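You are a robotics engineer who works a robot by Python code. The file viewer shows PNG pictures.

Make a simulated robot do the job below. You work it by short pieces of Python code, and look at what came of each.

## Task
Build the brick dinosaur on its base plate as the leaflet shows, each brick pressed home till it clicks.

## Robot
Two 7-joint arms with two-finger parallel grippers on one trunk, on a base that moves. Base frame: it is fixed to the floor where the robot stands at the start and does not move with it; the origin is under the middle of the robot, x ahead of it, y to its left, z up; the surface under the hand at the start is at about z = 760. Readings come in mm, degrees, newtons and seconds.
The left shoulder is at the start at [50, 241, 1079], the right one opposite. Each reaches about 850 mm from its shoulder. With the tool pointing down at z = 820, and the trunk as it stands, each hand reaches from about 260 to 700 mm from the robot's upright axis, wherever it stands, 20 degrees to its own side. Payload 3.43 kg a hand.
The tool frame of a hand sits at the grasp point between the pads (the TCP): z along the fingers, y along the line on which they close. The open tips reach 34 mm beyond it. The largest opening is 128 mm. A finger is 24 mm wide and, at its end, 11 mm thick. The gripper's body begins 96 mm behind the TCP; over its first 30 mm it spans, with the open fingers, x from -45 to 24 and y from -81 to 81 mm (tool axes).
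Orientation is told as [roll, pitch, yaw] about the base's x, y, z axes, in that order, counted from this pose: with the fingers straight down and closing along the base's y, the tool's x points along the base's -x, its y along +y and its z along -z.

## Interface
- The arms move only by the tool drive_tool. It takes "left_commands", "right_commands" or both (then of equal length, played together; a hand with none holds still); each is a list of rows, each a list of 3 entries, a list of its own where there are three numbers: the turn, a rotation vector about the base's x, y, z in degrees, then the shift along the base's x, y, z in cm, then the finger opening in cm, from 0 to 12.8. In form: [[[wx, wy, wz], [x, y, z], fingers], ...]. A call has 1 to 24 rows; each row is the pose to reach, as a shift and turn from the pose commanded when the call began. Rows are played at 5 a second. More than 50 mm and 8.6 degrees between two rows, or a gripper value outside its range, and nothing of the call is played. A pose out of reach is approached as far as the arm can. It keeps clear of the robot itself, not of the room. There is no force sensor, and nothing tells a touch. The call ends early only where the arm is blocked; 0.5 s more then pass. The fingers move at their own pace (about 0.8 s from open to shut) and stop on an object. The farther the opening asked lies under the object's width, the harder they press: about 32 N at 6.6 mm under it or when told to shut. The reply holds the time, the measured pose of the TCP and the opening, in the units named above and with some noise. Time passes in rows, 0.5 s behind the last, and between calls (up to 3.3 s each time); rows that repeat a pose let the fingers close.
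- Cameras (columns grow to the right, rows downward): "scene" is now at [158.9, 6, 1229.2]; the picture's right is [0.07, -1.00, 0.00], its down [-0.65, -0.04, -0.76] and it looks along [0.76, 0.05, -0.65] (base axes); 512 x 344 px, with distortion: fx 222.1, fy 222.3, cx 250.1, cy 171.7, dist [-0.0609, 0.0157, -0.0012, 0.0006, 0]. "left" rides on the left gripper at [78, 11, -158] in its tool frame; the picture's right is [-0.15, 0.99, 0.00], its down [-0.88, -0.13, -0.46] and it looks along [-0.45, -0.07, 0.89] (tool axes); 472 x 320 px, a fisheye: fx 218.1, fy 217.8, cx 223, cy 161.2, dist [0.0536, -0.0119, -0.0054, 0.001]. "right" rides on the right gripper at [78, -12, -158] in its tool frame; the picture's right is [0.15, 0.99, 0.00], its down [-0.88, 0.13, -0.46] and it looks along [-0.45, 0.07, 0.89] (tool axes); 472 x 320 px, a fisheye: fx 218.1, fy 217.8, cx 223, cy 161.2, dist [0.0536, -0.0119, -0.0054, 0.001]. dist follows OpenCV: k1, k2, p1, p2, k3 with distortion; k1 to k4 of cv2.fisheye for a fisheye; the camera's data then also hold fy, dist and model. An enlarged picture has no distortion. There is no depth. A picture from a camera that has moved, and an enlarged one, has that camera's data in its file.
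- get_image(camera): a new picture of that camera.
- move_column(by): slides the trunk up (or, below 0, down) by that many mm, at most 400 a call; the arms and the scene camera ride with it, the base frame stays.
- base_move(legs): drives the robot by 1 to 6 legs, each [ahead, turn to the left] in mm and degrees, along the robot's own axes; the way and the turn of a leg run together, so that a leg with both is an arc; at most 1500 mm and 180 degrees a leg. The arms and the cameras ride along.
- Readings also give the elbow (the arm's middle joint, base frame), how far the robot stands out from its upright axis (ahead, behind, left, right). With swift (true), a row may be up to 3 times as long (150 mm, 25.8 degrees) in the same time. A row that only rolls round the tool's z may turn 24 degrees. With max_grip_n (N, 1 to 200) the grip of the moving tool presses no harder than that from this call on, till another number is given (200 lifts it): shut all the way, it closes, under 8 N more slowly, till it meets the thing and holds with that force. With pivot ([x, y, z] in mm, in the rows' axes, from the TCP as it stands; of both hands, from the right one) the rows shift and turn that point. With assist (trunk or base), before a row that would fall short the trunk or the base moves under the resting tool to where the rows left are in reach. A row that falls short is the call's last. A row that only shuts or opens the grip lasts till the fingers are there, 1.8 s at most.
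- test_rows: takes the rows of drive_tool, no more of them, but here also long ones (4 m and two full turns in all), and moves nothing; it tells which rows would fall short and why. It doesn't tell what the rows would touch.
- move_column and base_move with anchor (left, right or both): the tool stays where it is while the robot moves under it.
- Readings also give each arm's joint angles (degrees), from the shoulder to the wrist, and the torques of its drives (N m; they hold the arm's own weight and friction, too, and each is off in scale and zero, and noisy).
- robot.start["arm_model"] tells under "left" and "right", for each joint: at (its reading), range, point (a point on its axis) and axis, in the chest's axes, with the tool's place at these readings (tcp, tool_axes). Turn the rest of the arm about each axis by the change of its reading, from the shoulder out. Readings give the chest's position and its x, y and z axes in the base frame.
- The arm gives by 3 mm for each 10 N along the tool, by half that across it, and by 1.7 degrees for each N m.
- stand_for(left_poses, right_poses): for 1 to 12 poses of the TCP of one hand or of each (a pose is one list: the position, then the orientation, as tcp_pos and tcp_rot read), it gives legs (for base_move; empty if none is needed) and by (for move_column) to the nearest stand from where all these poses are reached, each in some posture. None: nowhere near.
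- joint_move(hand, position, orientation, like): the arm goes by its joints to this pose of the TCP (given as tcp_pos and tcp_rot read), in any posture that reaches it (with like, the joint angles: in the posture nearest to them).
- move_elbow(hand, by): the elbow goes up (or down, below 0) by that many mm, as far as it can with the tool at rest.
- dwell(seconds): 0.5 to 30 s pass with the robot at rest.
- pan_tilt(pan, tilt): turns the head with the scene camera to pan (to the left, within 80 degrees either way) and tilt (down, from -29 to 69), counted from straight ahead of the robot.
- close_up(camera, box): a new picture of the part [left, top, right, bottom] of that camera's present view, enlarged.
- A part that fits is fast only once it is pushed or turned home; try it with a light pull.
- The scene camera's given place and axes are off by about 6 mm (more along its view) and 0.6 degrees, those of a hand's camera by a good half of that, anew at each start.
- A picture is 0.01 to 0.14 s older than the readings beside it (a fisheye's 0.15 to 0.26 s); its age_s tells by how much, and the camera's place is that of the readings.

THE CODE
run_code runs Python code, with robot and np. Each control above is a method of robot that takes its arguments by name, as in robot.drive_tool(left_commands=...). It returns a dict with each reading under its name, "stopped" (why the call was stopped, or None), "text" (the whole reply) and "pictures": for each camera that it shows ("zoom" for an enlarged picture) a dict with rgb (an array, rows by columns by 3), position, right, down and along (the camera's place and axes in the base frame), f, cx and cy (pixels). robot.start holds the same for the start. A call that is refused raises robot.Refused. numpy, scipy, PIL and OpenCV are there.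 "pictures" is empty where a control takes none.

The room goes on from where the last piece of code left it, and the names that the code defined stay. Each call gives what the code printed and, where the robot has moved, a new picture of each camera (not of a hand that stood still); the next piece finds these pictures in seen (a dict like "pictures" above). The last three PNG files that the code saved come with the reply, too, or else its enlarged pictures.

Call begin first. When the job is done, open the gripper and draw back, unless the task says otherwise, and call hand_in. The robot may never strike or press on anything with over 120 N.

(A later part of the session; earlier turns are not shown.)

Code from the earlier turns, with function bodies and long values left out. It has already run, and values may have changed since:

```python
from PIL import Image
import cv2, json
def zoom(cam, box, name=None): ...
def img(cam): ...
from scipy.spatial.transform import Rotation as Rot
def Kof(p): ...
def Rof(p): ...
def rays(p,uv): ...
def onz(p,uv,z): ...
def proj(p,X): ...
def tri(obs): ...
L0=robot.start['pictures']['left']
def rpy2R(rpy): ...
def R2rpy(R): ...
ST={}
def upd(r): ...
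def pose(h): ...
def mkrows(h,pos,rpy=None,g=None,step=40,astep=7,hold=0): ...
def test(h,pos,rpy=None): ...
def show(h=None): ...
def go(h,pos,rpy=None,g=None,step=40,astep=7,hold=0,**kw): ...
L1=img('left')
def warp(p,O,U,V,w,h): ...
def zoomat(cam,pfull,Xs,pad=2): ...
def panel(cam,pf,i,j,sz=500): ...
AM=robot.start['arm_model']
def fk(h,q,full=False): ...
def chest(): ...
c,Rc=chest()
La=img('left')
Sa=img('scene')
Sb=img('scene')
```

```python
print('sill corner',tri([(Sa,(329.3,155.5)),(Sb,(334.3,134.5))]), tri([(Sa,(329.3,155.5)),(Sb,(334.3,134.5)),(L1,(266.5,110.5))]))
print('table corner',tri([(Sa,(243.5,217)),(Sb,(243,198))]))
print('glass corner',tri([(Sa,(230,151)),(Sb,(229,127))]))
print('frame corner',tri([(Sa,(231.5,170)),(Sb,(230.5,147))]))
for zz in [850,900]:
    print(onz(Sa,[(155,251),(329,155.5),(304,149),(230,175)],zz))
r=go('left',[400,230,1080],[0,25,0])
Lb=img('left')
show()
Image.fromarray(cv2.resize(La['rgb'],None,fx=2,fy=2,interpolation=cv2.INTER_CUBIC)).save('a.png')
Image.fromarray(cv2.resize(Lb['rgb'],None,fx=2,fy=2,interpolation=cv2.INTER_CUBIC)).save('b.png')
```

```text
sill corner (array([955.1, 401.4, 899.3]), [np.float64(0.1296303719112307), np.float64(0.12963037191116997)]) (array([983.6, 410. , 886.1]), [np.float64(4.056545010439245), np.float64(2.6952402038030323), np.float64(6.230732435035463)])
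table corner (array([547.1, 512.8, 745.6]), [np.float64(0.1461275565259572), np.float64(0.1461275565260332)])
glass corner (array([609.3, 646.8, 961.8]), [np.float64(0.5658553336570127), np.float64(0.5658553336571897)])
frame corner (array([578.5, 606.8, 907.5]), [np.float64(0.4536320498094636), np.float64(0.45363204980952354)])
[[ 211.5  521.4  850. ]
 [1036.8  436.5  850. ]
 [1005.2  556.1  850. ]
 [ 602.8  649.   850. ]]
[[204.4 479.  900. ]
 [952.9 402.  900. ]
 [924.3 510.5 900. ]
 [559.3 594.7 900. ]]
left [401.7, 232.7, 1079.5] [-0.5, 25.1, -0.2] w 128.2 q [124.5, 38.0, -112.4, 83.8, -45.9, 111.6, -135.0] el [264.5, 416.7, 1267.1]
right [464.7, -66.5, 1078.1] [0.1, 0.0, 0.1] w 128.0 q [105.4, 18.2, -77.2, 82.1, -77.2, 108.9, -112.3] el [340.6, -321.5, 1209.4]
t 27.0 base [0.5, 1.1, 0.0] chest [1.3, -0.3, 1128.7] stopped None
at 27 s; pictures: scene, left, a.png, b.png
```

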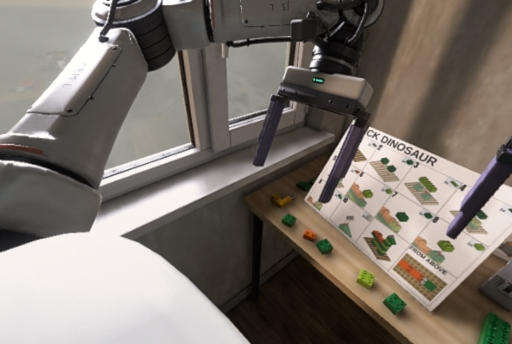

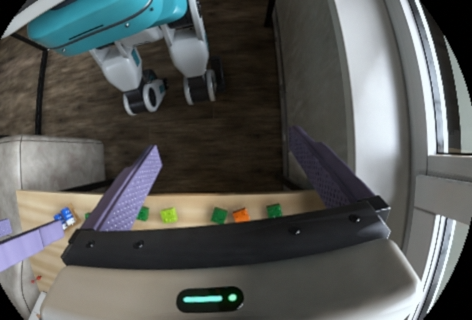

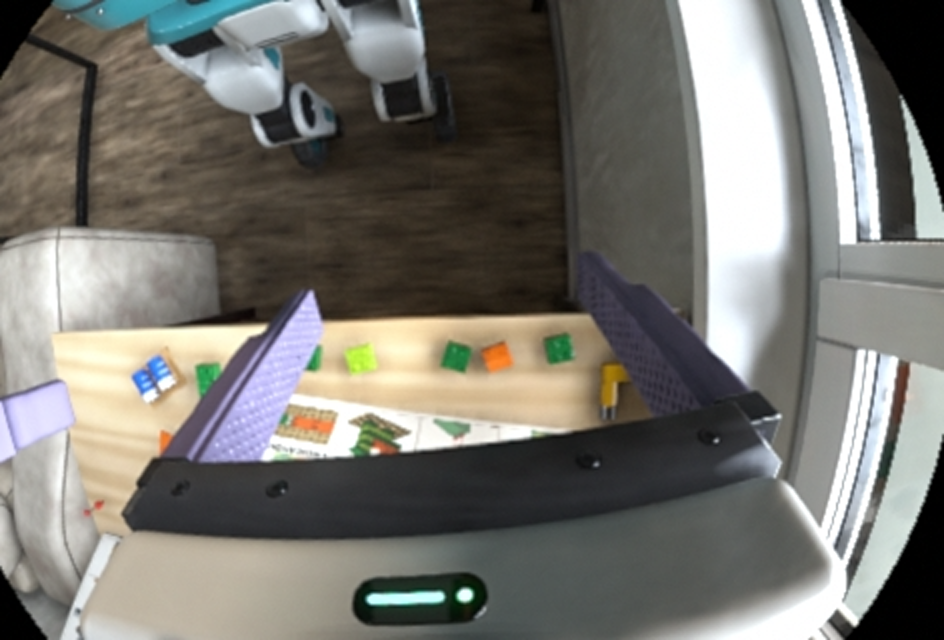

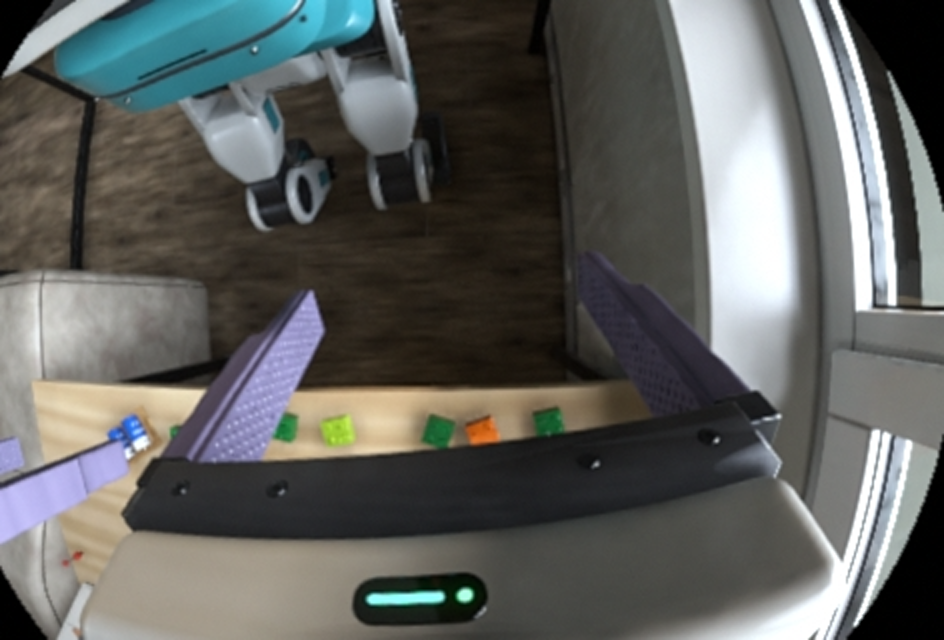

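```python
z1=zoom('left',[0,0,240,130],'a.png')
print(test('left',[380,230,950],[0,30,0]))
r=go('left',[400,230,930],[0,30,0]);show('left')
z2=zoom('left',[0,0,260,160],'b.png')
```

```text
every row is in reach
left [396.0, 222.6, 929.0] [0.6, 30.3, 0.1] w 128.2 q [109.2, 36.9, -118.0, 88.0, -52.9, 97.3, -136.3] el [296.2, 413.1, 1204.9]
t 28.2 base [0.5, 1.1, 0.0] chest [-0.8, 0.4, 1129.7] stopped None
at 28 s; pictures: scene, left, a.png, b.png
```

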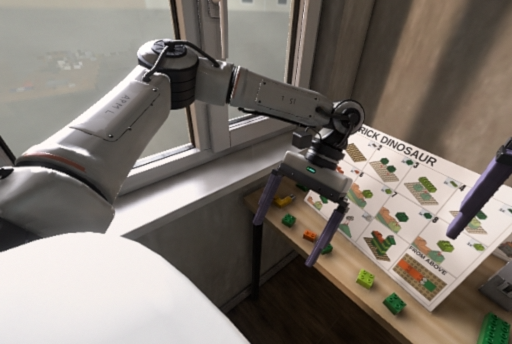

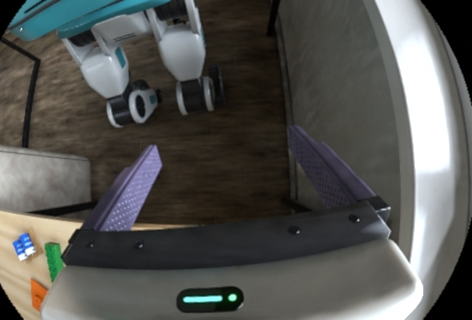

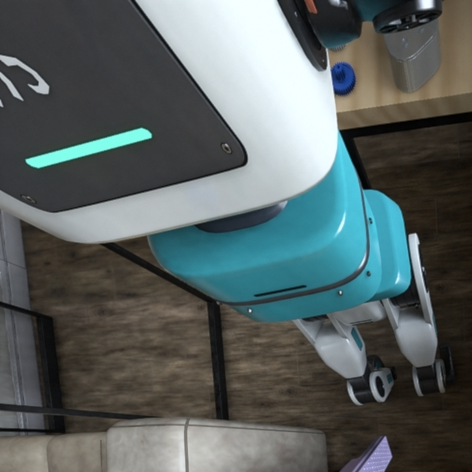

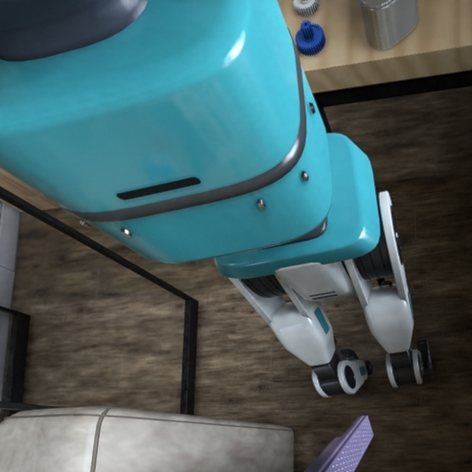

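```python
print(tri([(z1,(339,293)),(z2,(261,203))]))
print(tri([(z1,(249,310)),(z2,(126,231))]))
print(tri([(z1,(366,275)),(z2,(304,176))]))
print('slot',tri([(z1,(305,287)),(z2,(200,181))]))
print('knee',tri([(z1,(380,403)),(z2,(347,393))]))
print('bluething',tri([(z1,(343,78)),(z2,(311,40))]))
print('hip',tri([(z1,(415,236)),(z2,(385,193))]))
r=go('left',[400,230,1080],[0,0,0]);show('left')
```

```text
(array([124.7,  68.1, 911.8]), [np.float64(0.6985669461647774), np.float64(0.6985669461647978)])
(array([126.8, -91.4, 914.3]), [np.float64(1.7288580819095278), np.float64(1.7288580819094646)])
(array([104.8, 118.7, 912.2]), [np.float64(0.4300698673119232), np.float64(0.43006986731195157)])
slot (array([127.1,  29.8, 938.2]), [np.float64(0.41899122373967146), np.float64(0.41899122373969233)])
knee (array([199.4, -72.7, 446.1]), [np.float64(4.720251290862093), np.float64(4.720251290862043)])
bluething (array([-567.8,   50. ,  700.4]), [np.float64(3.544394460759555), np.float64(3.544394460759535)])
hip (array([-150.7,  178.6,  697.3]), [np.float64(3.6207253993367448), np.float64(3.620725399336722)])
left [400.5, 234.8, 1080.9] [0.0, -0.3, 0.3] w 128.2 q [132.5, 50.1, -108.1, 107.0, -60.5, 96.8, -125.2] el [210.1, 467.8, 1269.0]
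t 29.6 base [0.5, 1.1, 0.0] chest [0.9, 0.7, 1130.4] stopped None
at 30 s; pictures: scene, left
```

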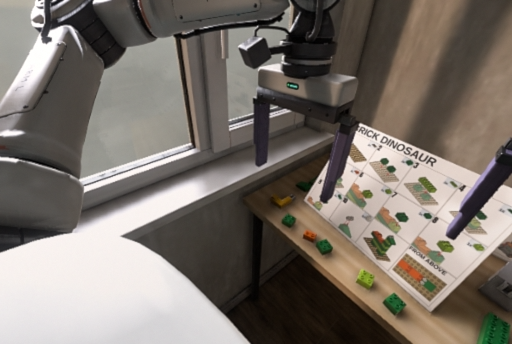

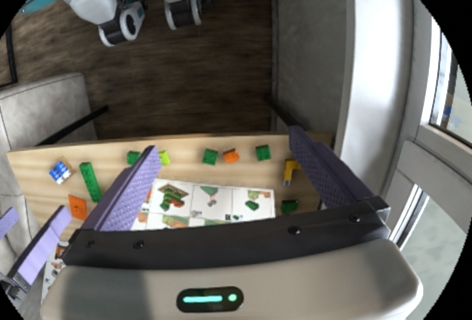

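```python
go('right',[420,-230,1080],[0,0,0])
upd(robot.move_column(by=100))
robot.pan_tilt(pan=0,tilt=50)
show()
r=upd(robot.base_move(legs=[[0,-7],[260,0]])); print(r['text'])
```

```text
left [399.3, 235.8, 1179.3] [-0.2, -0.3, 0.5] w 128.2 q [133.6, 49.8, -109.2, 106.7, -59.9, 96.6, -125.6] el [206.2, 466.9, 1367.7]
right [417.9, -228.1, 1181.6] [0.1, 0.0, -0.1] w 128.0 q [118.1, 48.4, -90.6, 102.3, -66.8, 105.6, -123.0] el [244.3, -459.5, 1333.6]
t 32.9 base [0.5, 1.1, 0.0] chest [0.3, 0.1, 1226.2] stopped None
t: 37.1
left_tcp_pos: [680.6, 153.7, 1178.7]
left_tcp_rot: [-0.1, -0.3, -6.7]
left_grip_width: 128.2
left_joint angles: [133.6, 49.8, -109.2, 106.7, -59.9, 96.6, -125.6]
left_joint torques: [11.05, -3.42, 5.69, -3.1, 0.06, -0.05, 0.0]
left_elbow: [519.5, 406.3, 1367.0]
right_tcp_pos: [641.7, -308.7, 1183.3]
right_tcp_rot: [0.0, 0.0, -7.0]
right_grip_width: 128.0
right_joint angles: [118.1, 48.4, -90.6, 102.2, -66.9, 105.6, -123.1]
right_joint torques: [9.71, -1.75, 8.15, -3.0, 0.1, 0.1, -0.1]
right_elbow: [439.3, -517.6, 1332.7]
trunk travel left (down, up): [-397.0, 4.0]
robot x, y, heading: [254.9, -33.5, -7.2]
stands out: [464.0, 280.0, 535.0, 522.0]
chest position: [255.4, -31.3, 1226.0]
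chest axes: [[0.9924, -0.1227, -0.0006], [0.1227, 0.9924, 0.0], [0.0006, -0.0001, 1.0]]
head pan, tilt: [0.0, 50.1]
at 37 s; pictures: scene, right, left
```

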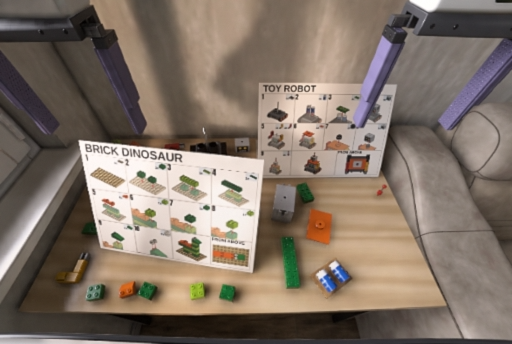

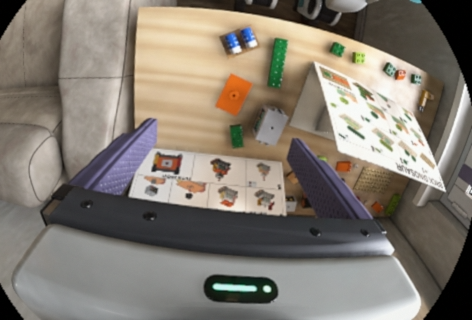

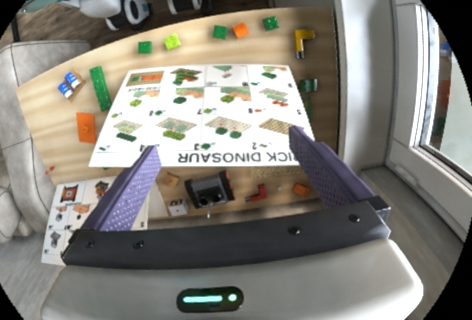

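```python
p=zoom('right',[290,100,420,230],'a.png')
print(test('left',[860,170,1150],[0,0,-7]))
print(test('left',[830,170,1150],[0,-5,-7]))
r=go('left',[830,170,1160],[0,-5,-7]);show('left')
```

```text
every row is in reach
every row is in reach
left [828.6, 170.8, 1160.1] [-0.2, -4.9, -7.0] w 128.2 q [121.8, 39.5, -110.3, 76.6, -69.4, 92.3, -146.3] el [572.3, 358.9, 1355.7]
t 38.5 base [255.4, -33.5, -7.1] chest [255.2, -31.1, 1226.0] stopped None
at 39 s; pictures: scene, left, a.png
```

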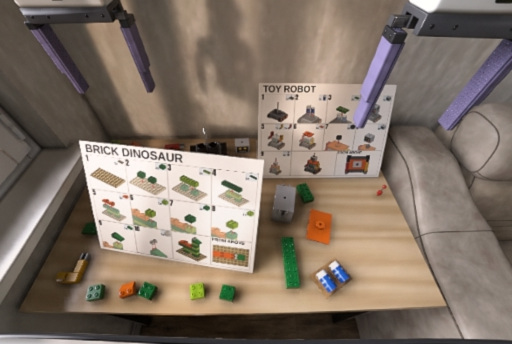

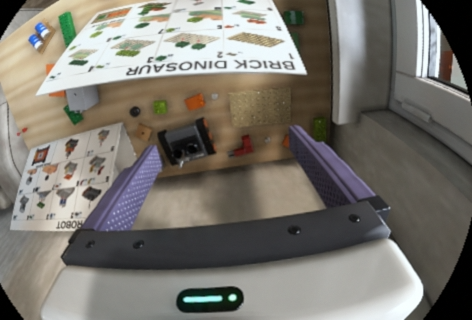

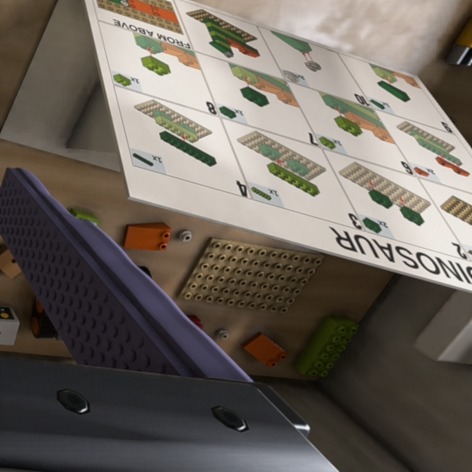

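```python
zR=p
L3=img('left')
za=zoom('left',[120,70,240,190],'a.png')
zb=zoom('left',[215,60,345,190],'b.png')
```

```text
at 39 s; pictures: a.png, b.png
```

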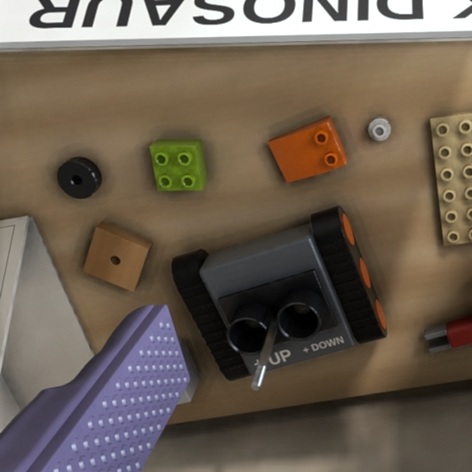

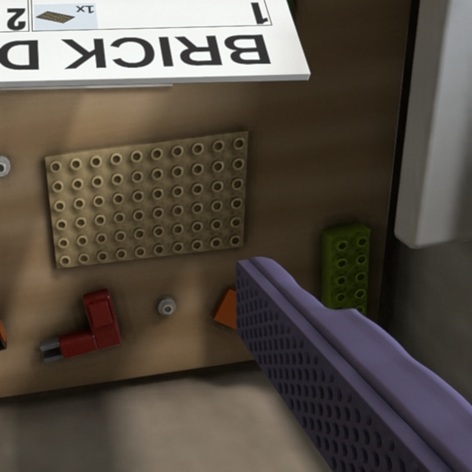

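```python
print('plate',onz(zb,[(45,156),(248,131),(243,246),(56,268)],766))
print('plate tri',tri([(zb,(248,131)),(zR,(324,256))]),tri([(zb,(45,156)),(zR,(211,237))]),tri([(zb,(56,268)),(zR,(182,297))]))
print('eyeA',tri([(za,(379,129)),(zR,(186,236))]),'eyeB',tri([(zb,(168,307)),(zR,(224,334))]))
print('lime22',onz(za,[(176,170)],779),'orangeA',onz(za,[(320,138),(330,160),(270,143),(288,181)],779))
print('lime26',onz(zb,[(342,245),(362,242),(340,296),(360,293)],783), onz(zR,[(345,322),(310,372)],783))
print('orangeB',onz(zR,[(265,349)],775))
print('leafTL',tri([(zb,(309,75)),(L1,(222,107))]), 'leafTR',tri([(zR,(128,198)),(L3,(36,95))]))
print('sill',tri([(zb,(414,248)),(L1,(269,111))]))
print('table back',onz(zb,[(0,399),(250,362),(385,290),(405,100)],760))
print('robot base',onz(za,[(172,258),(338,205),(386,335),(225,378)],795), 'ant',tri([(za,(256,387)),(seen['scene'],(204,129))]))
```

```text
plate [[ 880.9  176.9  766. ]
 [ 905.2  335.1  766. ]
 [1000.4  321.5  766. ]
 [ 976.5  161.8  766. ]]
plate tri (array([898.3, 335.8, 768.9]), [np.float64(6.119829668599752), np.float64(6.119829668599822)]) (array([874.9, 178.7, 765.6]), [np.float64(6.125952226074828), np.float64(6.125952226074437)]) (array([964.5, 164.4, 776.4]), [np.float64(7.132562621285865), np.float64(7.132562621286016)])
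eyeA (array([872. , 142.4, 769.7]), [np.float64(6.023003845767346), np.float64(6.023003845767631)]) eyeB (array([1030.4,  250.8,  771.6]), [np.float64(6.654899496068061), np.float64(6.65489949606811)])
lime22 [[864.3  -5.  779. ]] orangeA [[870.4 100.3 779. ]
 [887.  102.  779. ]
 [864.3  65.8 779. ]
 [893.3  68.3 779. ]]
lime26 [[1013.9  397.3  783. ]
 [1015.7  413.4  783. ]
 [1061.7  394.3  783. ]
 [1063.5  411.2  783. ]] [[ 988.5  398.4  783. ]
 [1080.6  391.   783. ]]
orangeB [[1045.6  315.9  775. ]]
leafTL (array([ 810.3,  291.8, 1039.7]), [np.float64(2.9250186120155175), np.float64(2.9250186120156045)]) leafTR (array([ 705.4, -109.8, 1024. ]), [np.float64(3.125973917594835), np.float64(3.1259739175948065)])
sill (array([973.6, 404.7, 898.6]), [np.float64(6.217118852496387), np.float64(6.217118852496511)])
table back [[1099.7   73.6  760. ]
 [1124.2  317.3  760. ]
 [1080.6  442.5  760. ]
 [ 916.5  456.5  760. ]]
robot base [[ 920.2  -29.6  795. ]
 [ 914.6  100.   795. ]
 [1025.2  102.6  795. ]
 [1028.2  -33.3  795. ]] ant (array([980.4,  30.2, 905. ]), [np.float64(1.69804817687493), np.float64(1.6980481768752813)])
at 39 s; pictures: none, as the robot has not moved
```

```python
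from scipy.optimize import least_squares
ENV=dict(TL=np.array([812,291,1040.]),TR=np.array([698,-112,1040.]),BR=np.array([567,-82,762.]))
th=np.radians(-6.9); tu=np.array([np.cos(th),np.sin(th),0]); tv=np.array([-np.sin(th),np.cos(th),0]); T0=np.array([545,503,0.])
def tab(X): X=np.array(X,float)-T0; return np.stack([X@tu,X@tv,X[...,2]],-1)
def dbox(P,lo,hi):
    d=np.maximum(np.maximum(np.array(lo)-P,P-np.array(hi)),0); return np.linalg.norm(d,axis=-1)
def envd(P):
    a=ENV['TL']-ENV['TR'];b=ENV['BR']-ENV['TR'];la=np.linalg.norm(a);a=a/la;b=b-a*(a@b);lb=np.linalg.norm(b);b=b/lb;n=np.cross(a,b)
    Q=(P-ENV['TR'])@np.array([a,b,n]).T
    t=tab(P)
    return dict(leaf=dbox(Q,[0,0,-3],[la,lb,3]),sill=dbox(t,[-900,-46,855],[440,200,897]),
      wallL=np.minimum(dbox(t,[405,10,0],[900,300,2500]),dbox(t,[-900,10,0],[900,300,880])),window=dbox(t,[-900,85,0],[900,300,2500]),
      back=dbox(t,[620,-2000,0],[900,300,2500]),ant=dbox(P,[975,25,760],[985,35,910]),
      leaf2=dbox(t,[370,-1000,760],[600,-540,1045]))
def spheres(h,q,c,Rc,w=128):
    P,RT,pts,axs=fk(h,q,True); out=[]
    for s in np.linspace(0,1,8):
        out.append(('upper',pts[1]*(1-s)+pts[3]*s,55)); 
    for s in np.linspace(0,1,16): out.append(('fore',pts[3]*(1-s)+pts[5]*s,48))
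    out.append(('elbow',pts[3],65)); out.append(('wrist',pts[5],58))
    for z in (-150,-175,-200): out.append(('flange',P+RT@[0,0,z],45))
    for x in (-35,14):
        for y in np.linspace(-71,71,7):
            for z in (-106,-135): out.append(('body',P+RT@[x,y,z],12))
    out.append(('cam',P+RT@[82,11,-168],28))
    for s in (-1,1):
        for z in np.linspace(-90,22,7): out.append(('fing',P+RT@[0,s*(w/2+8),z],13))
    return [o[0] for o in out],np.array([o[1] for o in out])@Rc.T+c,np.array([o[2] for o in out])
def clear(h='left',q=None,c=None,Rc=None,w=None,n=3):
    if q is None: q=ST[h+'_joint angles']
    if c is None: c,Rc=chest()
    if w is None: w=ST[h+'_grip_width']
    nm,P,r=spheres(h,q,c,Rc,w); res=[]
    for k,d in envd(P).items():
        i=np.argmin(d-r); res.append((round(float((d-r)[i])),k,nm[i]))
    return sorted(res)[:n]
def ik(h,pos,rpy,q0,c=None,Rc=None,elz=None):
    if c is None: c,Rc=chest()
    Pt=Rc.T@(np.array(pos)-c); Rt=Rc.T@rpy2R(rpy); rg=np.array(AM[h]['range'])
    q0=np.clip(q0,rg[:,0]+2.1,rg[:,1]-2.1)
    def f(q):
        P,RT,pts,_=fk(h,q,True)
        e=[P-Pt,Rot.from_matrix(RT@Rt.T).as_rotvec(degrees=True)*4,(q-q0)*0.003]
        if elz is not None: e.append([(pts[3][2]-elz)*0.02])
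        return np.concatenate(e)
    s=least_squares(f,q0,bounds=(rg[:,0]+2,rg[:,1]-2),max_nfev=60)
    return s.x,np.linalg.norm(s.fun[:6])
def stand(x,y,hd,z=1226): return np.array([x,y,z]),Rot.from_euler('z',hd,degrees=True).as_matrix()
targets=dict(plate=([941,249,806],[0,0,83]),plate263=([941,249,900],[0,0,263]),l26=([1035,390,797],[20,0,85]),oB=([1046,316,798],[0,0,83]),eyeA=([872,142,796],[0,0,83]),lime=([864,-5,798],[0,0,83]))
targets['l26']=([1035,390,797],[0,-20,85])
q00=np.array([122,40,-110,76,-69,92,-60.])
for st in [(305,20,-20),(305,100,-35),(300,100,-50),(300,150,-45)]:
    c,Rc=stand(*st); print(st)
    for n,(p_,r_) in targets.items():
        qq=q00.copy(); 
        if r_[2]>200: qq[6]=120
        q,e=ik('left',p_,r_,qq,c,Rc,elz=200)
        print('  ',n,round(e,1),q.round(),clear('left',q,c,Rc,50,2))
```

```text
(305, 20, -20)
   plate 0.1 [  96.   42. -145.   64.  -57.   48.  -71.] [(39, 'leaf', 'fore'), (112, 'sill', 'body')]
   plate263 0.0 [ 110.   47. -145.   73.  -61.   58.  113.] [(49, 'leaf', 'body'), (105, 'wallL', 'cam')]
   l26 16.3 [  70.   30. -117.    8.  -77.   64.  -91.] [(1, 'leaf', 'fore'), (8, 'sill', 'body')]
   oB 25.5 [  71.   30. -106.    8.  -67.   66. -101.] [(13, 'leaf', 'fore'), (40, 'sill', 'body')]
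   eyeA 0.1 [  99.   35. -145.   82.  -71.   43.  -42.] [(23, 'leaf', 'fore'), (79, 'ant', 'body')]
   lime 0.1 [  96.   12. -145.   69.  -57.   44.  -37.] [(-25, 'leaf2', 'cam'), (25, 'ant', 'body')]
(305, 100, -35)
   plate 0.0 [ 101.   61. -145.   80.  -73.   47.  -52.] [(50, 'leaf', 'fore'), (102, 'window', 'elbow')]
   plate263 0.0 [ 118.   68. -145.   88.  -77.   62.  130.] [(49, 'leaf', 'body'), (67, 'window', 'elbow')]
   l26 0.2 [  85.   51. -145.   42.  -65.   56.  -70.] [(5, 'sill', 'body'), (35, 'back', 'body')]
   oB 0.2 [  83.   48. -145.   34.  -36.   57.  -91.] [(17, 'back', 'body'), (34, 'sill', 'body')]
   eyeA 0.0 [ 101.   49. -145.   92.  -82.   43.  -25.] [(30, 'leaf', 'fore'), (79, 'ant', 'body')]
   lime 0.1 [  97.   23. -145.   76.  -63.   43.  -24.] [(-25, 'leaf2', 'cam'), (25, 'ant', 'body')]
(300, 100, -50)
   plate 0.1 [-51. 122. -21.  89. -33.  24. -77.] [(72, 'leaf', 'fore'), (112, 'sill', 'body')]
   plate263 0.1 [-28. 129. -35.  97. -32.  32. 103.] [(49, 'leaf', 'body'), (105, 'wallL', 'cam')]
   l26 0.1 [  90.   77. -145.   55.  -76.   54.  -66.] [(5, 'sill', 'body'), (35, 'back', 'body')]
   oB 0.1 [  90.   75. -145.   49.  -47.   52.  -89.] [(17, 'back', 'body'), (34, 'sill', 'body')]
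   eyeA 0.0 [ 105.   79. -145.  103.  -97.   50.  -22.] [(27, 'leaf', 'fore'), (79, 'ant', 'body')]
   lime 0.0 [ 101.   49. -145.   91.  -81.   43.  -12.] [(-25, 'leaf2', 'cam'), (24, 'ant', 'body')]
(300, 150, -45)
   plate 0.0 [ 104.   73. -145.   86.  -81.   49.  -44.] [(53, 'leaf', 'fore'), (74, 'window', 'elbow')]
   plate263 0.1 [ 124.   82. -145.   94.  -87.   69.  137.] [(33, 'window', 'elbow'), (49, 'leaf', 'body')]
   l26 0.1 [  90.   63. -145.   54.  -73.   56.  -61.] [(5, 'sill', 'body'), (35, 'back', 'body')]
   oB 0.1 [  89.   62. -145.   48.  -46.   52.  -82.] [(17, 'back', 'body'), (34, 'sill', 'body')]
   eyeA 0.0 [ 102.   58. -145.   96.  -87.   45.  -19.] [(33, 'leaf', 'fore'), (79, 'ant', 'body')]
   lime 0.1 [  98.   31. -145.   78.  -66.   43.  -19.] [(-25, 'leaf2', 'cam'), (24, 'ant', 'body')]
at 39 s; pictures: none, as the robot has not moved
```

```python
r=go('left',[740,60,1180],[0,-5,-7]);show('left');print(clear())
r=upd(robot.base_move(legs=[[-40,0],[0,-63],[-200,0],[0,50]]));show();print(ST['stands out'],clear())
```

```text
left [742.6, 57.5, 1181.1] [0.2, -5.4, -7.0] w 128.2 q [128.2, 31.4, -107.5, 91.9, -62.5, 90.1, -123.7] el [570.4, 316.6, 1390.1]
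t 39.8 base [255.4, -33.6, -7.2] chest [256.3, -30.7, 1225.6] stopped None
[(107, 'leaf', 'fing'), (160, 'leaf2', 'fing'), (199, 'window', 'elbow')]
left [641.4, 137.9, 1181.8] [0.1, -5.0, -20.3] w 128.2 q [128.0, 31.4, -107.4, 91.7, -62.5, 90.4, -123.9] el [531.3, 431.0, 1391.1]
right [459.8, -198.7, 1180.8] [0.0, 0.1, -20.1] w 128.0 q [118.0, 48.3, -90.4, 102.1, -66.9, 105.7, -123.0] el [220.9, -356.4, 1332.1]
t 47.0 base [148.5, 160.4, -20.2] chest [148.7, 161.0, 1225.7] stopped None
[507.0, 280.0, 455.0, 522.0] [(93, 'window', 'elbow'), (150, 'leaf', 'fing'), (281, 'leaf2', 'fing')]
at 47 s; pictures: scene, right, left
```

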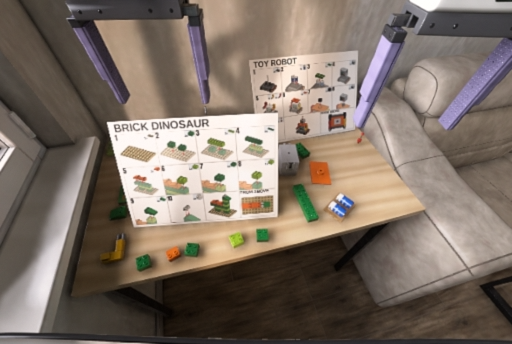

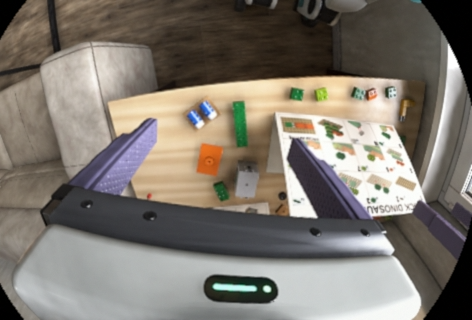

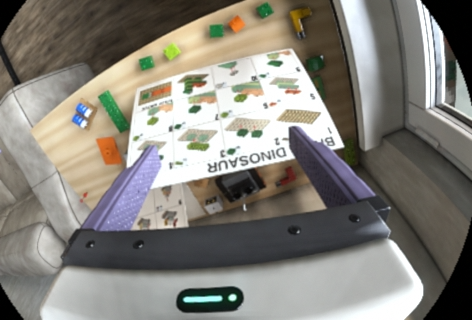

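```python
r=upd(robot.base_move(legs=[[0,-3],[162,0],[0,-12]]));show();print(ST['stands out'],clear())
print(test('left',[920,220,1130],[0,0,20]))
print(test('left',[940,200,1130],[0,0,83]))
```

```text
left [765.8, -53.4, 1183.2] [0.0, -5.1, -35.2] w 128.2 q [128.0, 31.4, -107.3, 91.8, -62.5, 90.5, -123.9] el [739.0, 258.4, 1391.7]
right [504.0, -330.7, 1182.8] [0.1, 0.0, -35.2] w 128.0 q [118.0, 48.4, -90.3, 102.2, -66.9, 105.8, -123.0] el [229.4, -418.0, 1330.6]
t 49.9 base [298.9, 98.4, -35.2] chest [296.2, 96.6, 1225.5] stopped None
[507.0, 280.0, 455.0, 522.0] [(109, 'leaf', 'fing'), (133, 'leaf2', 'fing'), (229, 'wallL', 'elbow')]
every row is in reach
every row is in reach
at 50 s; pictures: scene, right, left
```

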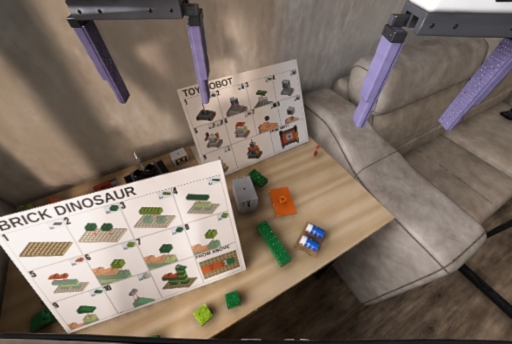

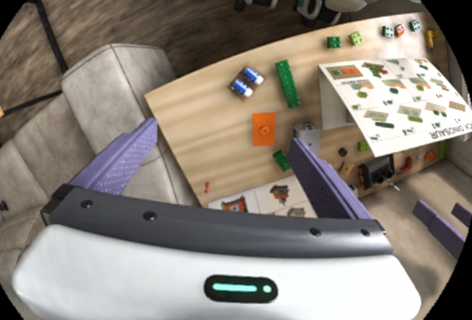

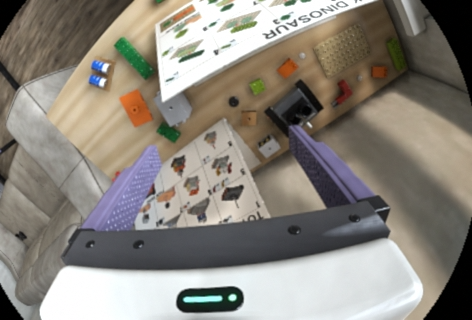

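```python
robot.pan_tilt(pan=45,tilt=40)
L4=img('left')
r=go('left',[900,150,1130],[0,0,20]);show('left');print(clear())
L5=img('left')
r=go('left',[940,220,1100],[0,0,83]);show('left');print(clear())
L6=img('left')
Image.fromarray(cv2.resize(L5['rgb'],None,fx=2,fy=2,interpolation=cv2.INTER_CUBIC)).save('a.png')
Image.fromarray(cv2.resize(L4['rgb'],None,fx=2,fy=2,interpolation=cv2.INTER_CUBIC)).save('b.png')
```

```text
left [901.7, 151.6, 1126.7] [0.1, 0.3, 20.1] w 128.2 q [130.5, 60.2, -120.7, 89.3, -70.9, 95.8, -99.9] el [739.2, 402.9, 1329.0]
t 53.5 base [298.9, 98.5, -35.2] chest [296.3, 96.8, 1225.2] stopped None
[(90, 'leaf', 'fing'), (99, 'window', 'elbow'), (148, 'back', 'body')]
left [940.1, 219.6, 1103.0] [0.1, -0.2, 83.3] w 128.2 q [129.6, 67.1, -123.4, 84.4, -76.2, 95.5, -48.1] el [726.3, 429.4, 1308.3]
t 55.7 base [298.9, 98.5, -35.2] chest [296.9, 98.1, 1229.6] stopped None
[(68, 'leaf', 'fing'), (70, 'window', 'elbow'), (109, 'back', 'fing')]
at 56 s; pictures: scene, left, a.png, b.png
```

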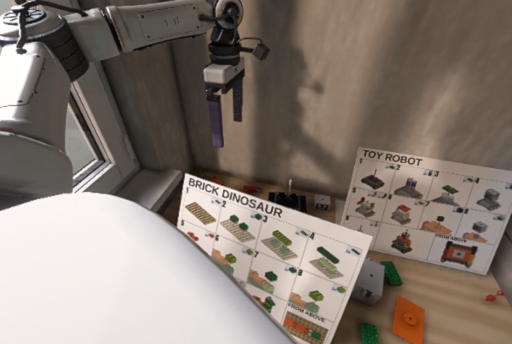

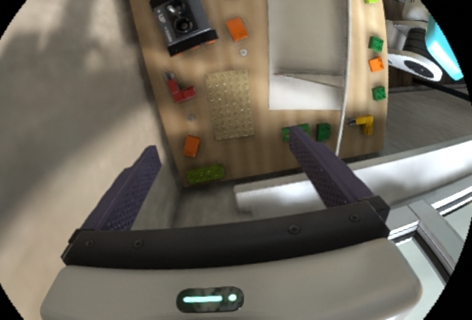

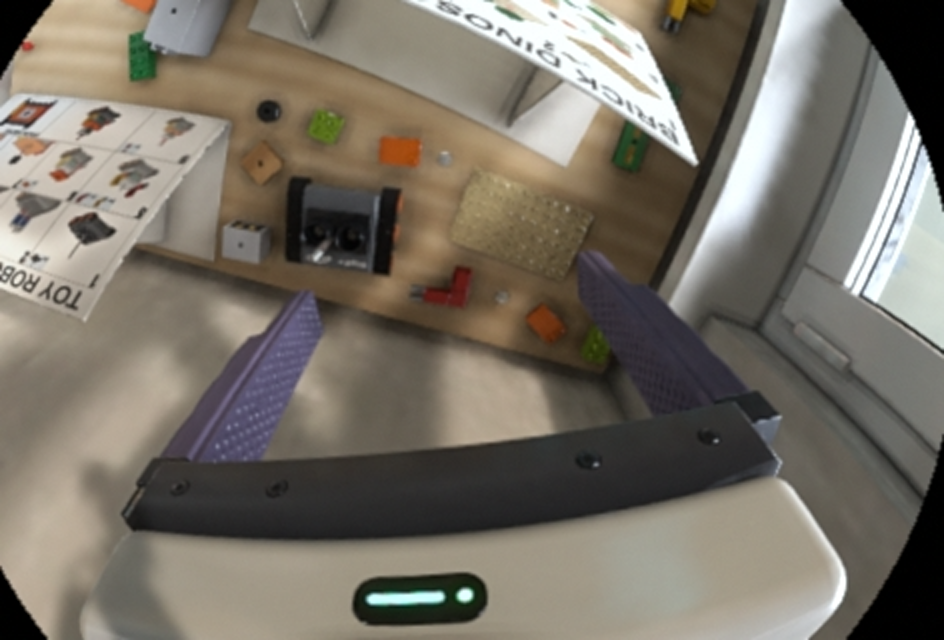

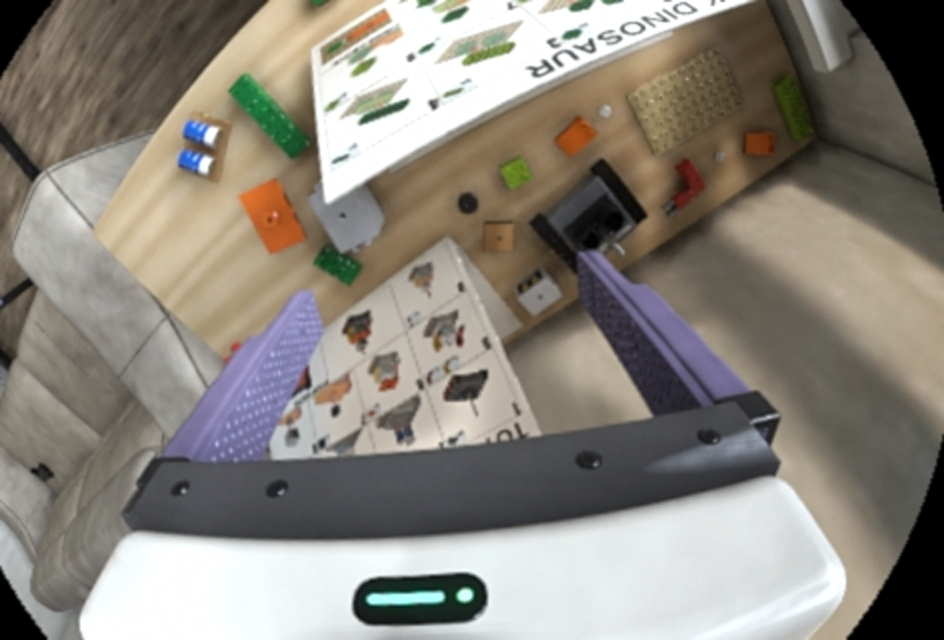

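```python
print('leafTL',tri([(L5,(348.5,82)),(zb,(309,75)),(L1,(222,107))]))
print('leafTR',tri([(L4,(164,101)),(L3,(36,95))]))
print('leaf2 BL',onz(L5,[(114.5,60.5)],763),onz(L4,[(224,119)],763),'TL',tri([(L5,(42,160)),(seen['scene'],(359,148))]))
print('stand back',onz(L5,[(283,83),(124,15)],763),onz(L6,[(269.5,108)],763))
zc=zoom('left',[160,140,260,240],'a.png')
zd=zoom('left',[190,55,275,145],'b.png')
ze=zoom('left',[260,80,360,180],'c.png')
```

```text
leafTL (array([ 811. ,  291.3, 1037.7]), [np.float64(1.7613227296312446), np.float64(2.202520909389964), np.float64(3.8006376475244092)])
leafTR (array([ 707.3, -114.7, 1020.9]), [np.float64(0.5846418712094166), np.float64(0.5846418712095677)])
leaf2 BL [[ 867.  -127.4  763. ]] [[ 866.4 -135.6  763. ]] TL (array([1022.1, -149.9, 1017.8]), [np.float64(3.081008804728593), np.float64(3.0810088047288784)])
stand back [[ 848.9  287.6  763. ]
 [ 753.3 -117.5  763. ]] [[842.  283.9 763. ]]
at 56 s; pictures: a.png, b.png, c.png
```

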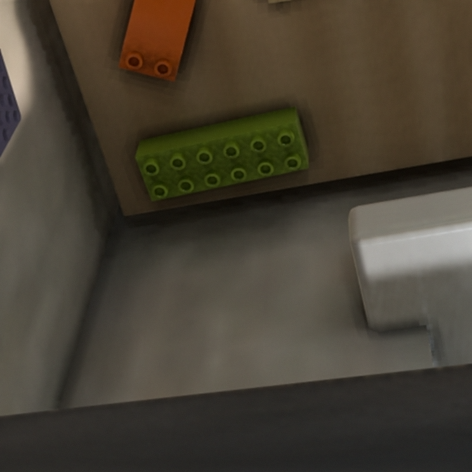

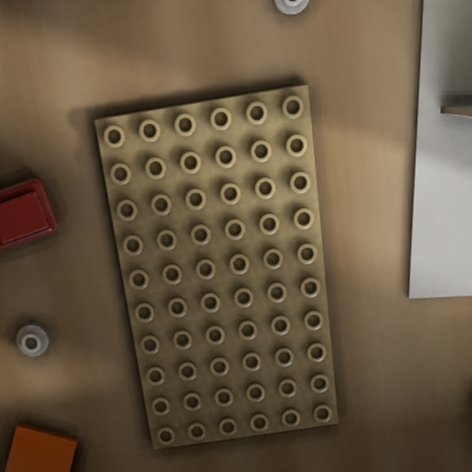

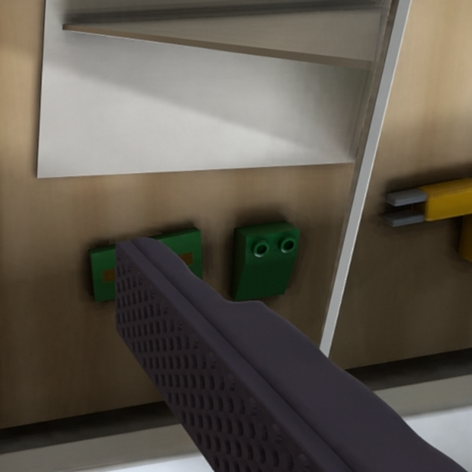

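```python
ENV['TR']=np.array([705,-114,1030.])
_envd0=envd
def envd(P):
    d=_envd0(P); 
    a=np.array([1022,-150,1025.]);b=np.array([867,-130,762.]);u=-tv
    e=b-a;e=e-u*(u@e);le=np.linalg.norm(e);e/=le;n=np.cross(u,e)
    d['leaf2']=dbox((P-a)@np.array([u,e,n]).T,[-22,0,-3],[420,le,3])
    return d
def rd(t=0.5): return upd(robot.dwell(seconds=t))
for i in range(5):
    rd(); print(ST['left_tcp_pos'],ST['left_tcp_rot'],ST['chest position'],ST['left_joint torques'])
def camnom(h='left'):
    P,R=pose(h); s=1 if h=='left' else -1
    return P,R
def boxpts(c,yaw,L,W,z0,z1):
    R=Rot.from_euler('z',yaw,degrees=True).as_matrix()
    return np.array([R@[a*L/2,b*W/2,0]+[c[0],c[1],z] for a in(-1,1) for b in(-1,1) for z in(z0,z1)])
def snap(Xs,pad=3,cam='left',name=None):
    pf=img(cam); z=zoomat(cam,pf,Xs,pad); z['tcp']=pose(cam); z['full']=pf
    if name: Image.fromarray(z['rgb']).save(name)
    return z
PB=boxpts([941,249],81.3,175,110,760,770)
CAL=[snap(PB)]
print(CAL[0]['position'],pose('left'))
def pred(pos,rpy,h='left',n=4,w=None):
    p0,R0_=pose(h); q=np.array(ST[h+'_joint angles']); wv=Rot.from_matrix(rpy2R(rpy)@R0_.T).as_rotvec(); out=[]
    for s in np.linspace(0,1,n+1)[1:]:
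        q,e=ik(h,p0+(np.array(pos)-p0)*s,R2rpy(Rot.from_rotvec(wv*s).as_matrix()@R0_),q)
        out.append((clear(h,q,w=w,n=1)[0],round(e,1)))
    return q.round(),out
print(pred([945,230,950],[0,0,83]))
r=go('left',[945,230,980],[0,0,83]);rd();show('left');print(clear())
CAL.append(snap(PB,name='a.png'))
```

```text
[939.9, 219.2, 1103.3] [0.1, -0.4, 83.1] [296.7, 98.1, 1229.6] [11.47, -7.43, 6.4, -1.36, 0.01, -0.1, -0.01]
[939.9, 219.1, 1103.5] [0.0, -0.4, 83.1] [296.7, 98.1, 1229.6] [11.08, -7.15, 6.39, -1.5, 0.01, -0.09, 0.02]
[939.9, 219.2, 1103.4] [0.0, -0.4, 83.1] [296.7, 98.1, 1229.6] [10.94, -6.9, 6.39, -1.47, -0.01, -0.11, 0.03]
[939.9, 219.2, 1103.4] [0.1, -0.4, 83.1] [296.7, 98.1, 1229.6] [10.93, -6.86, 6.39, -1.48, 0.01, -0.09, 0.02]
[939.9, 219.2, 1103.4] [0.1, -0.4, 83.1] [296.7, 98.1, 1229.6] [10.98, -6.92, 6.39, -1.5, 0.01, -0.09, 0.03]
[ 919.   141.5 1261.9] (array([ 939.9,  219.2, 1103.4]), array([[-0.1, -1. , -0. ],
       [-1. ,  0.1,  0. ],
       [-0. ,  0. , -1. ]]))
(array([ 114.,   69., -130.,   86.,  -80.,   74.,  -49.]), [((56, 'leaf', 'fing'), np.float64(0.0)), ((56, 'leaf', 'fing'), np.float64(0.0)), ((57, 'leaf', 'fing'), np.float64(0.0)), ((57, 'leaf', 'body'), np.float64(0.0))])
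left [943.7, 228.8, 979.9] [0.0, -0.1, 83.0] w 128.2 q [109.5, 71.7, -118.0, 87.1, -83.4, 81.0, -48.4] el [732.2, 436.3, 1262.6]
t 60.0 base [298.9, 98.5, -35.2] chest [296.8, 97.4, 1232.0] stopped None
[(57, 'leaf', 'fing'), (62, 'window', 'elbow'), (105, 'back', 'fing')]
at 60 s; pictures: scene, left, a.png
```

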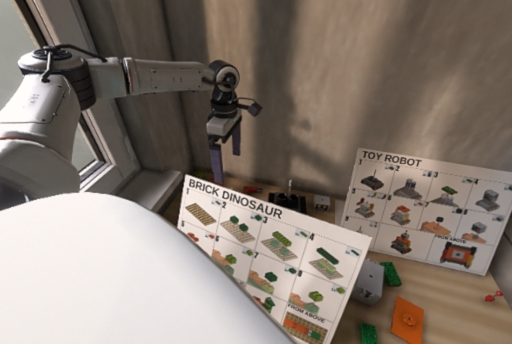

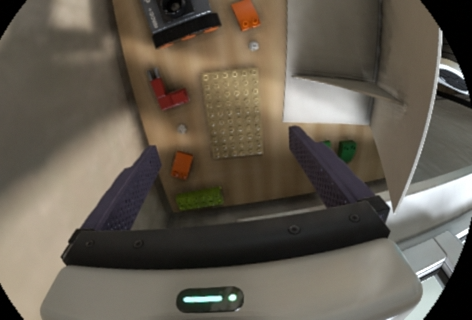

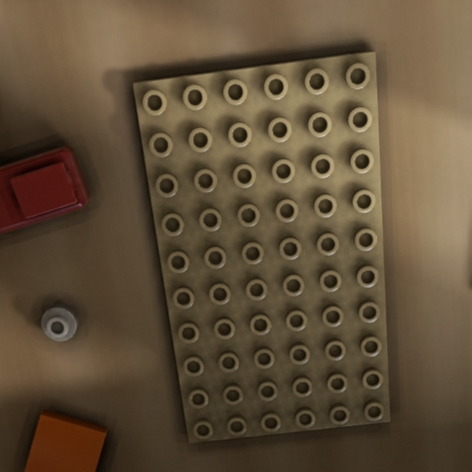

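```python
upd(robot.move_elbow(hand='left',by=80));show('left');print(clear())
r=go('left',[945,240,910],[0,0,83]);rd();show('left');print(clear())
CAL.append(snap(PB,name='a.png'))
```

```text
left [943.5, 227.5, 981.0] [0.0, 0.0, 83.0] w 128.2 q [128.7, 65.2, -146.1, 87.1, -72.9, 71.5, -50.4] el [734.0, 424.2, 1309.9]
t 61.1 base [298.9, 98.5, -35.2] chest [296.7, 97.3, 1232.5] stopped None
[(57, 'leaf', 'fing'), (77, 'window', 'elbow'), (105, 'back', 'fing')]
left [944.7, 240.9, 909.5] [0.0, -0.1, 83.0] w 128.2 q [111.3, 68.3, -135.5, 84.5, -78.9, 65.6, -51.1] el [739.8, 425.0, 1264.7]
t 63.1 base [298.9, 98.5, -35.2] chest [296.9, 97.4, 1232.5] stopped None
[(54, 'leaf', 'body'), (74, 'window', 'elbow'), (105, 'back', 'fing')]
at 63 s; pictures: scene, left, a.png
```

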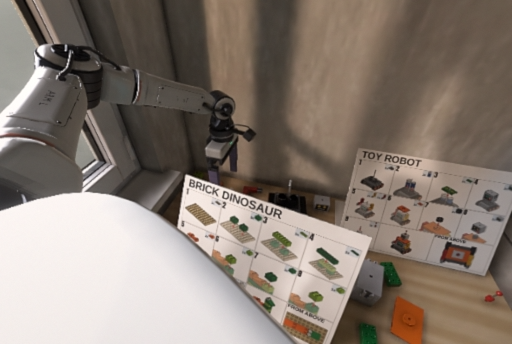

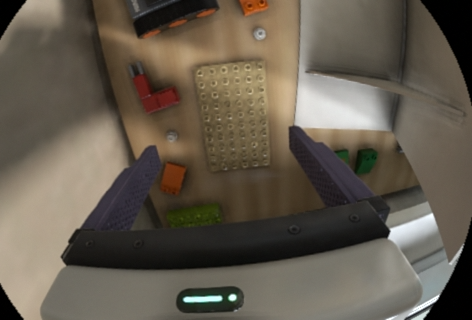

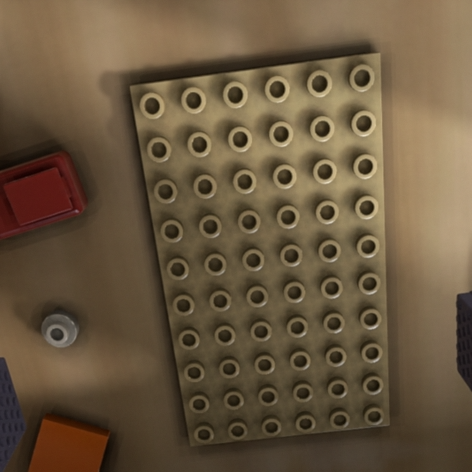

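```python
def sgo(pos,rpy,minc=25,h='left',**kw):
    q,o=pred(pos,rpy,h)
    if min(x[0][0] for x in o)<minc or max(x[1] for x in o)>2: 
        print('UNSAFE',pos,rpy,q,o); raise Exception('unsafe')
    r=go(h,pos,rpy,**kw)
    if r['stopped']: raise Exception('stopped')
    return r
for pos,rpy in [([945,245,860],[0,0,83]),([955,240,930],[0,0,130]),([955,240,930],[0,0,173]),([955,240,930],[0,0,220]),([950,250,930],[0,0,263])]:
    sgo(pos,rpy);rd(1);CAL.append(snap(PB));print(ST['left_tcp_pos'],ST['left_tcp_rot'],ST['left_joint angles'],clear())
Image.fromarray(np.vstack([np.hstack([c['rgb'] for c in CAL[-4:-2]]),np.hstack([c['rgb'] for c in CAL[-2:]])])).save('a.png')
```

```text
[944.9, 247.8, 860.7] [0.0, -0.1, 83.0] [99.7, 67.9, -129.4, 81.5, -80.9, 60.7, -51.9] [(65, 'leaf', 'body'), (78, 'window', 'elbow'), (108, 'back', 'fing')]
[954.2, 237.3, 926.8] [-0.1, 0.5, 129.8] [106.2, 70.1, -123.6, 83.3, -82.1, 72.1, -4.5] [(66, 'leaf', 'body'), (69, 'window', 'elbow'), (103, 'back', 'cam')]
[956.1, 239.4, 930.3] [0.0, 0.0, 172.9] [105.7, 70.1, -122.1, 82.4, -82.1, 73.8, 37.9] [(70, 'back', 'cam'), (70, 'window', 'elbow'), (81, 'sill', 'fing')]
[956.4, 242.0, 931.8] [0.1, -0.1, -140.0] [104.8, 70.7, -120.6, 82.7, -82.7, 74.2, 84.9] [(59, 'leaf', 'body'), (67, 'window', 'elbow'), (89, 'back', 'cam')]
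[948.1, 249.9, 929.1] [-0.3, -0.2, -97.0] [105.2, 72.3, -121.5, 84.2, -83.1, 73.7, 127.7] [(57, 'leaf', 'body'), (59, 'window', 'elbow'), (102, 'back', 'fing')]
at 77 s; pictures: scene, left, a.png
```

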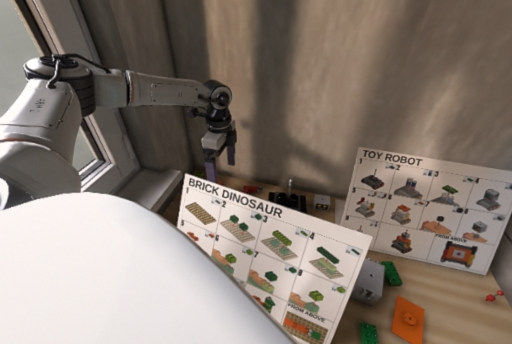

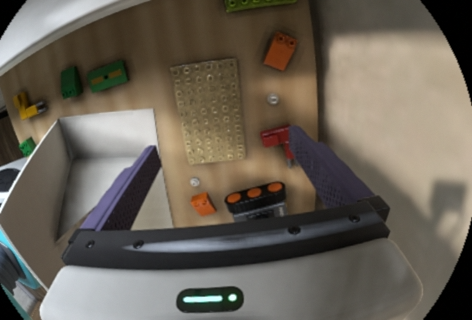

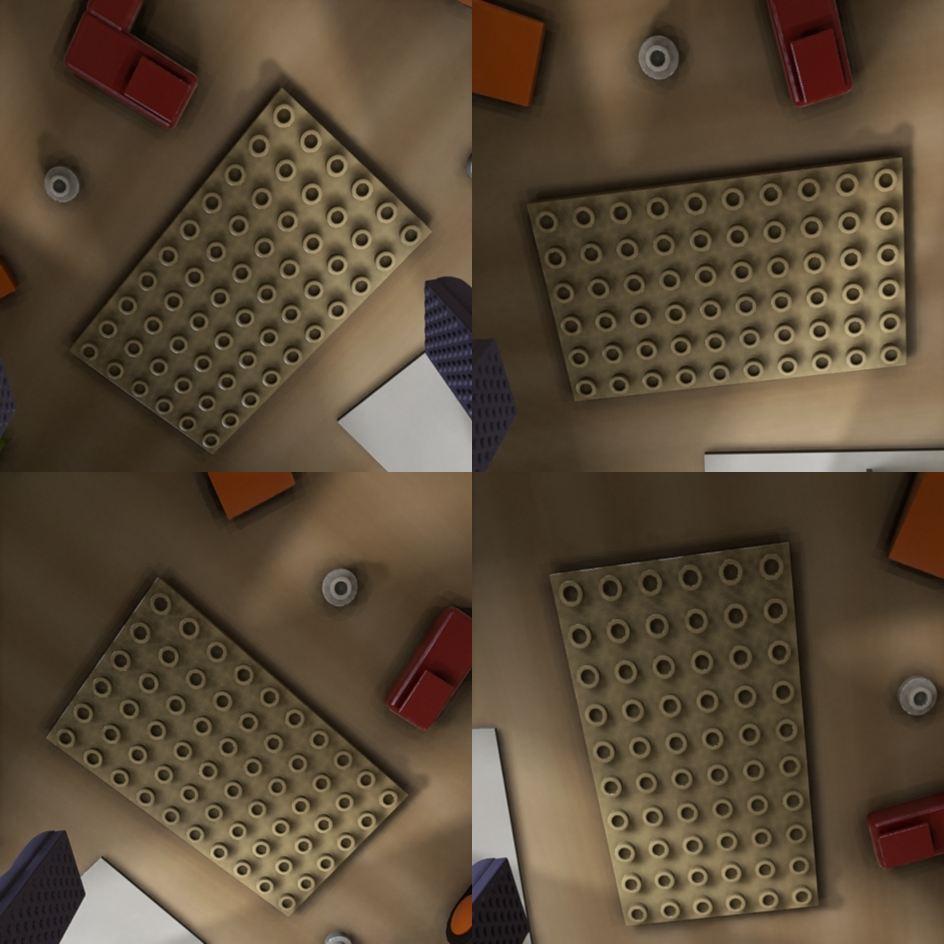

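```python
for pos,rpy in [([945,270,880],[0,0,263]),([945,200,900],[0,15,263]),([955,250,930],[0,0,173]),([950,250,900],[0,-15,83]),([945,200,900],[0,12,83])]:
    sgo(pos,rpy);rd(1);CAL.append(snap(PB));print(ST['left_tcp_pos'],ST['left_tcp_rot'],ST['left_joint angles'],clear())
def Rz(a): return Rot.from_euler('z',a,degrees=True).as_matrix()
def rect(p,c,yaw,z,L,W,s=6):
    R=Rz(yaw); O=np.array([c[0],c[1],z])-R[:,0]*L/2+R[:,1]*W/2
    return warp(p,O,R[:,0]*L,-R[:,1]*W,int(L*s),int(W*s))
ims=[rect(c,[941,249],81.3,771,180,116,3) for c in CAL]
Image.fromarray(np.vstack([np.hstack(ims[i:i+2]) for i in (0,4,8)])).save('a.png')
Image.fromarray(rect(CAL[3],[941,249],81.3,771,80,60,12)).save('b.png')
```

```text
[946.3, 268.1, 879.4] [0.2, -0.1, -97.0] [98.8, 73.3, -122.7, 83.1, -84.2, 66.1, 126.1] [(55, 'leaf', 'body'), (56, 'window', 'elbow'), (82, 'wallL', 'cam')]
[944.7, 199.9, 900.9] [0.2, 15.0, -96.9] [99.6, 55.9, -123.5, 81.6, -90.1, 77.6, 143.5] [(70, 'leaf', 'body'), (101, 'back', 'fing'), (118, 'ant', 'body')]
[954.4, 252.0, 930.9] [0.0, 0.0, 172.9] [101.8, 72.3, -117.3, 82.9, -84.3, 74.6, 37.0] [(62, 'window', 'elbow'), (71, 'sill', 'fing'), (74, 'back', 'cam')]
[951.4, 248.1, 897.0] [-0.1, -15.0, 83.0] [99.0, 63.0, -122.0, 82.8, -93.2, 77.7, -41.4] [(60, 'leaf', 'body'), (101, 'back', 'fing'), (101, 'window', 'elbow')]
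[942.4, 200.1, 901.8] [0.0, 12.1, 82.9] [94.7, 72.2, -113.6, 83.1, -75.6, 64.1, -55.8] [(57, 'leaf', 'body'), (62, 'window', 'elbow'), (103, 'back', 'fing')]
at 92 s; pictures: scene, left, a.png, b.png
```

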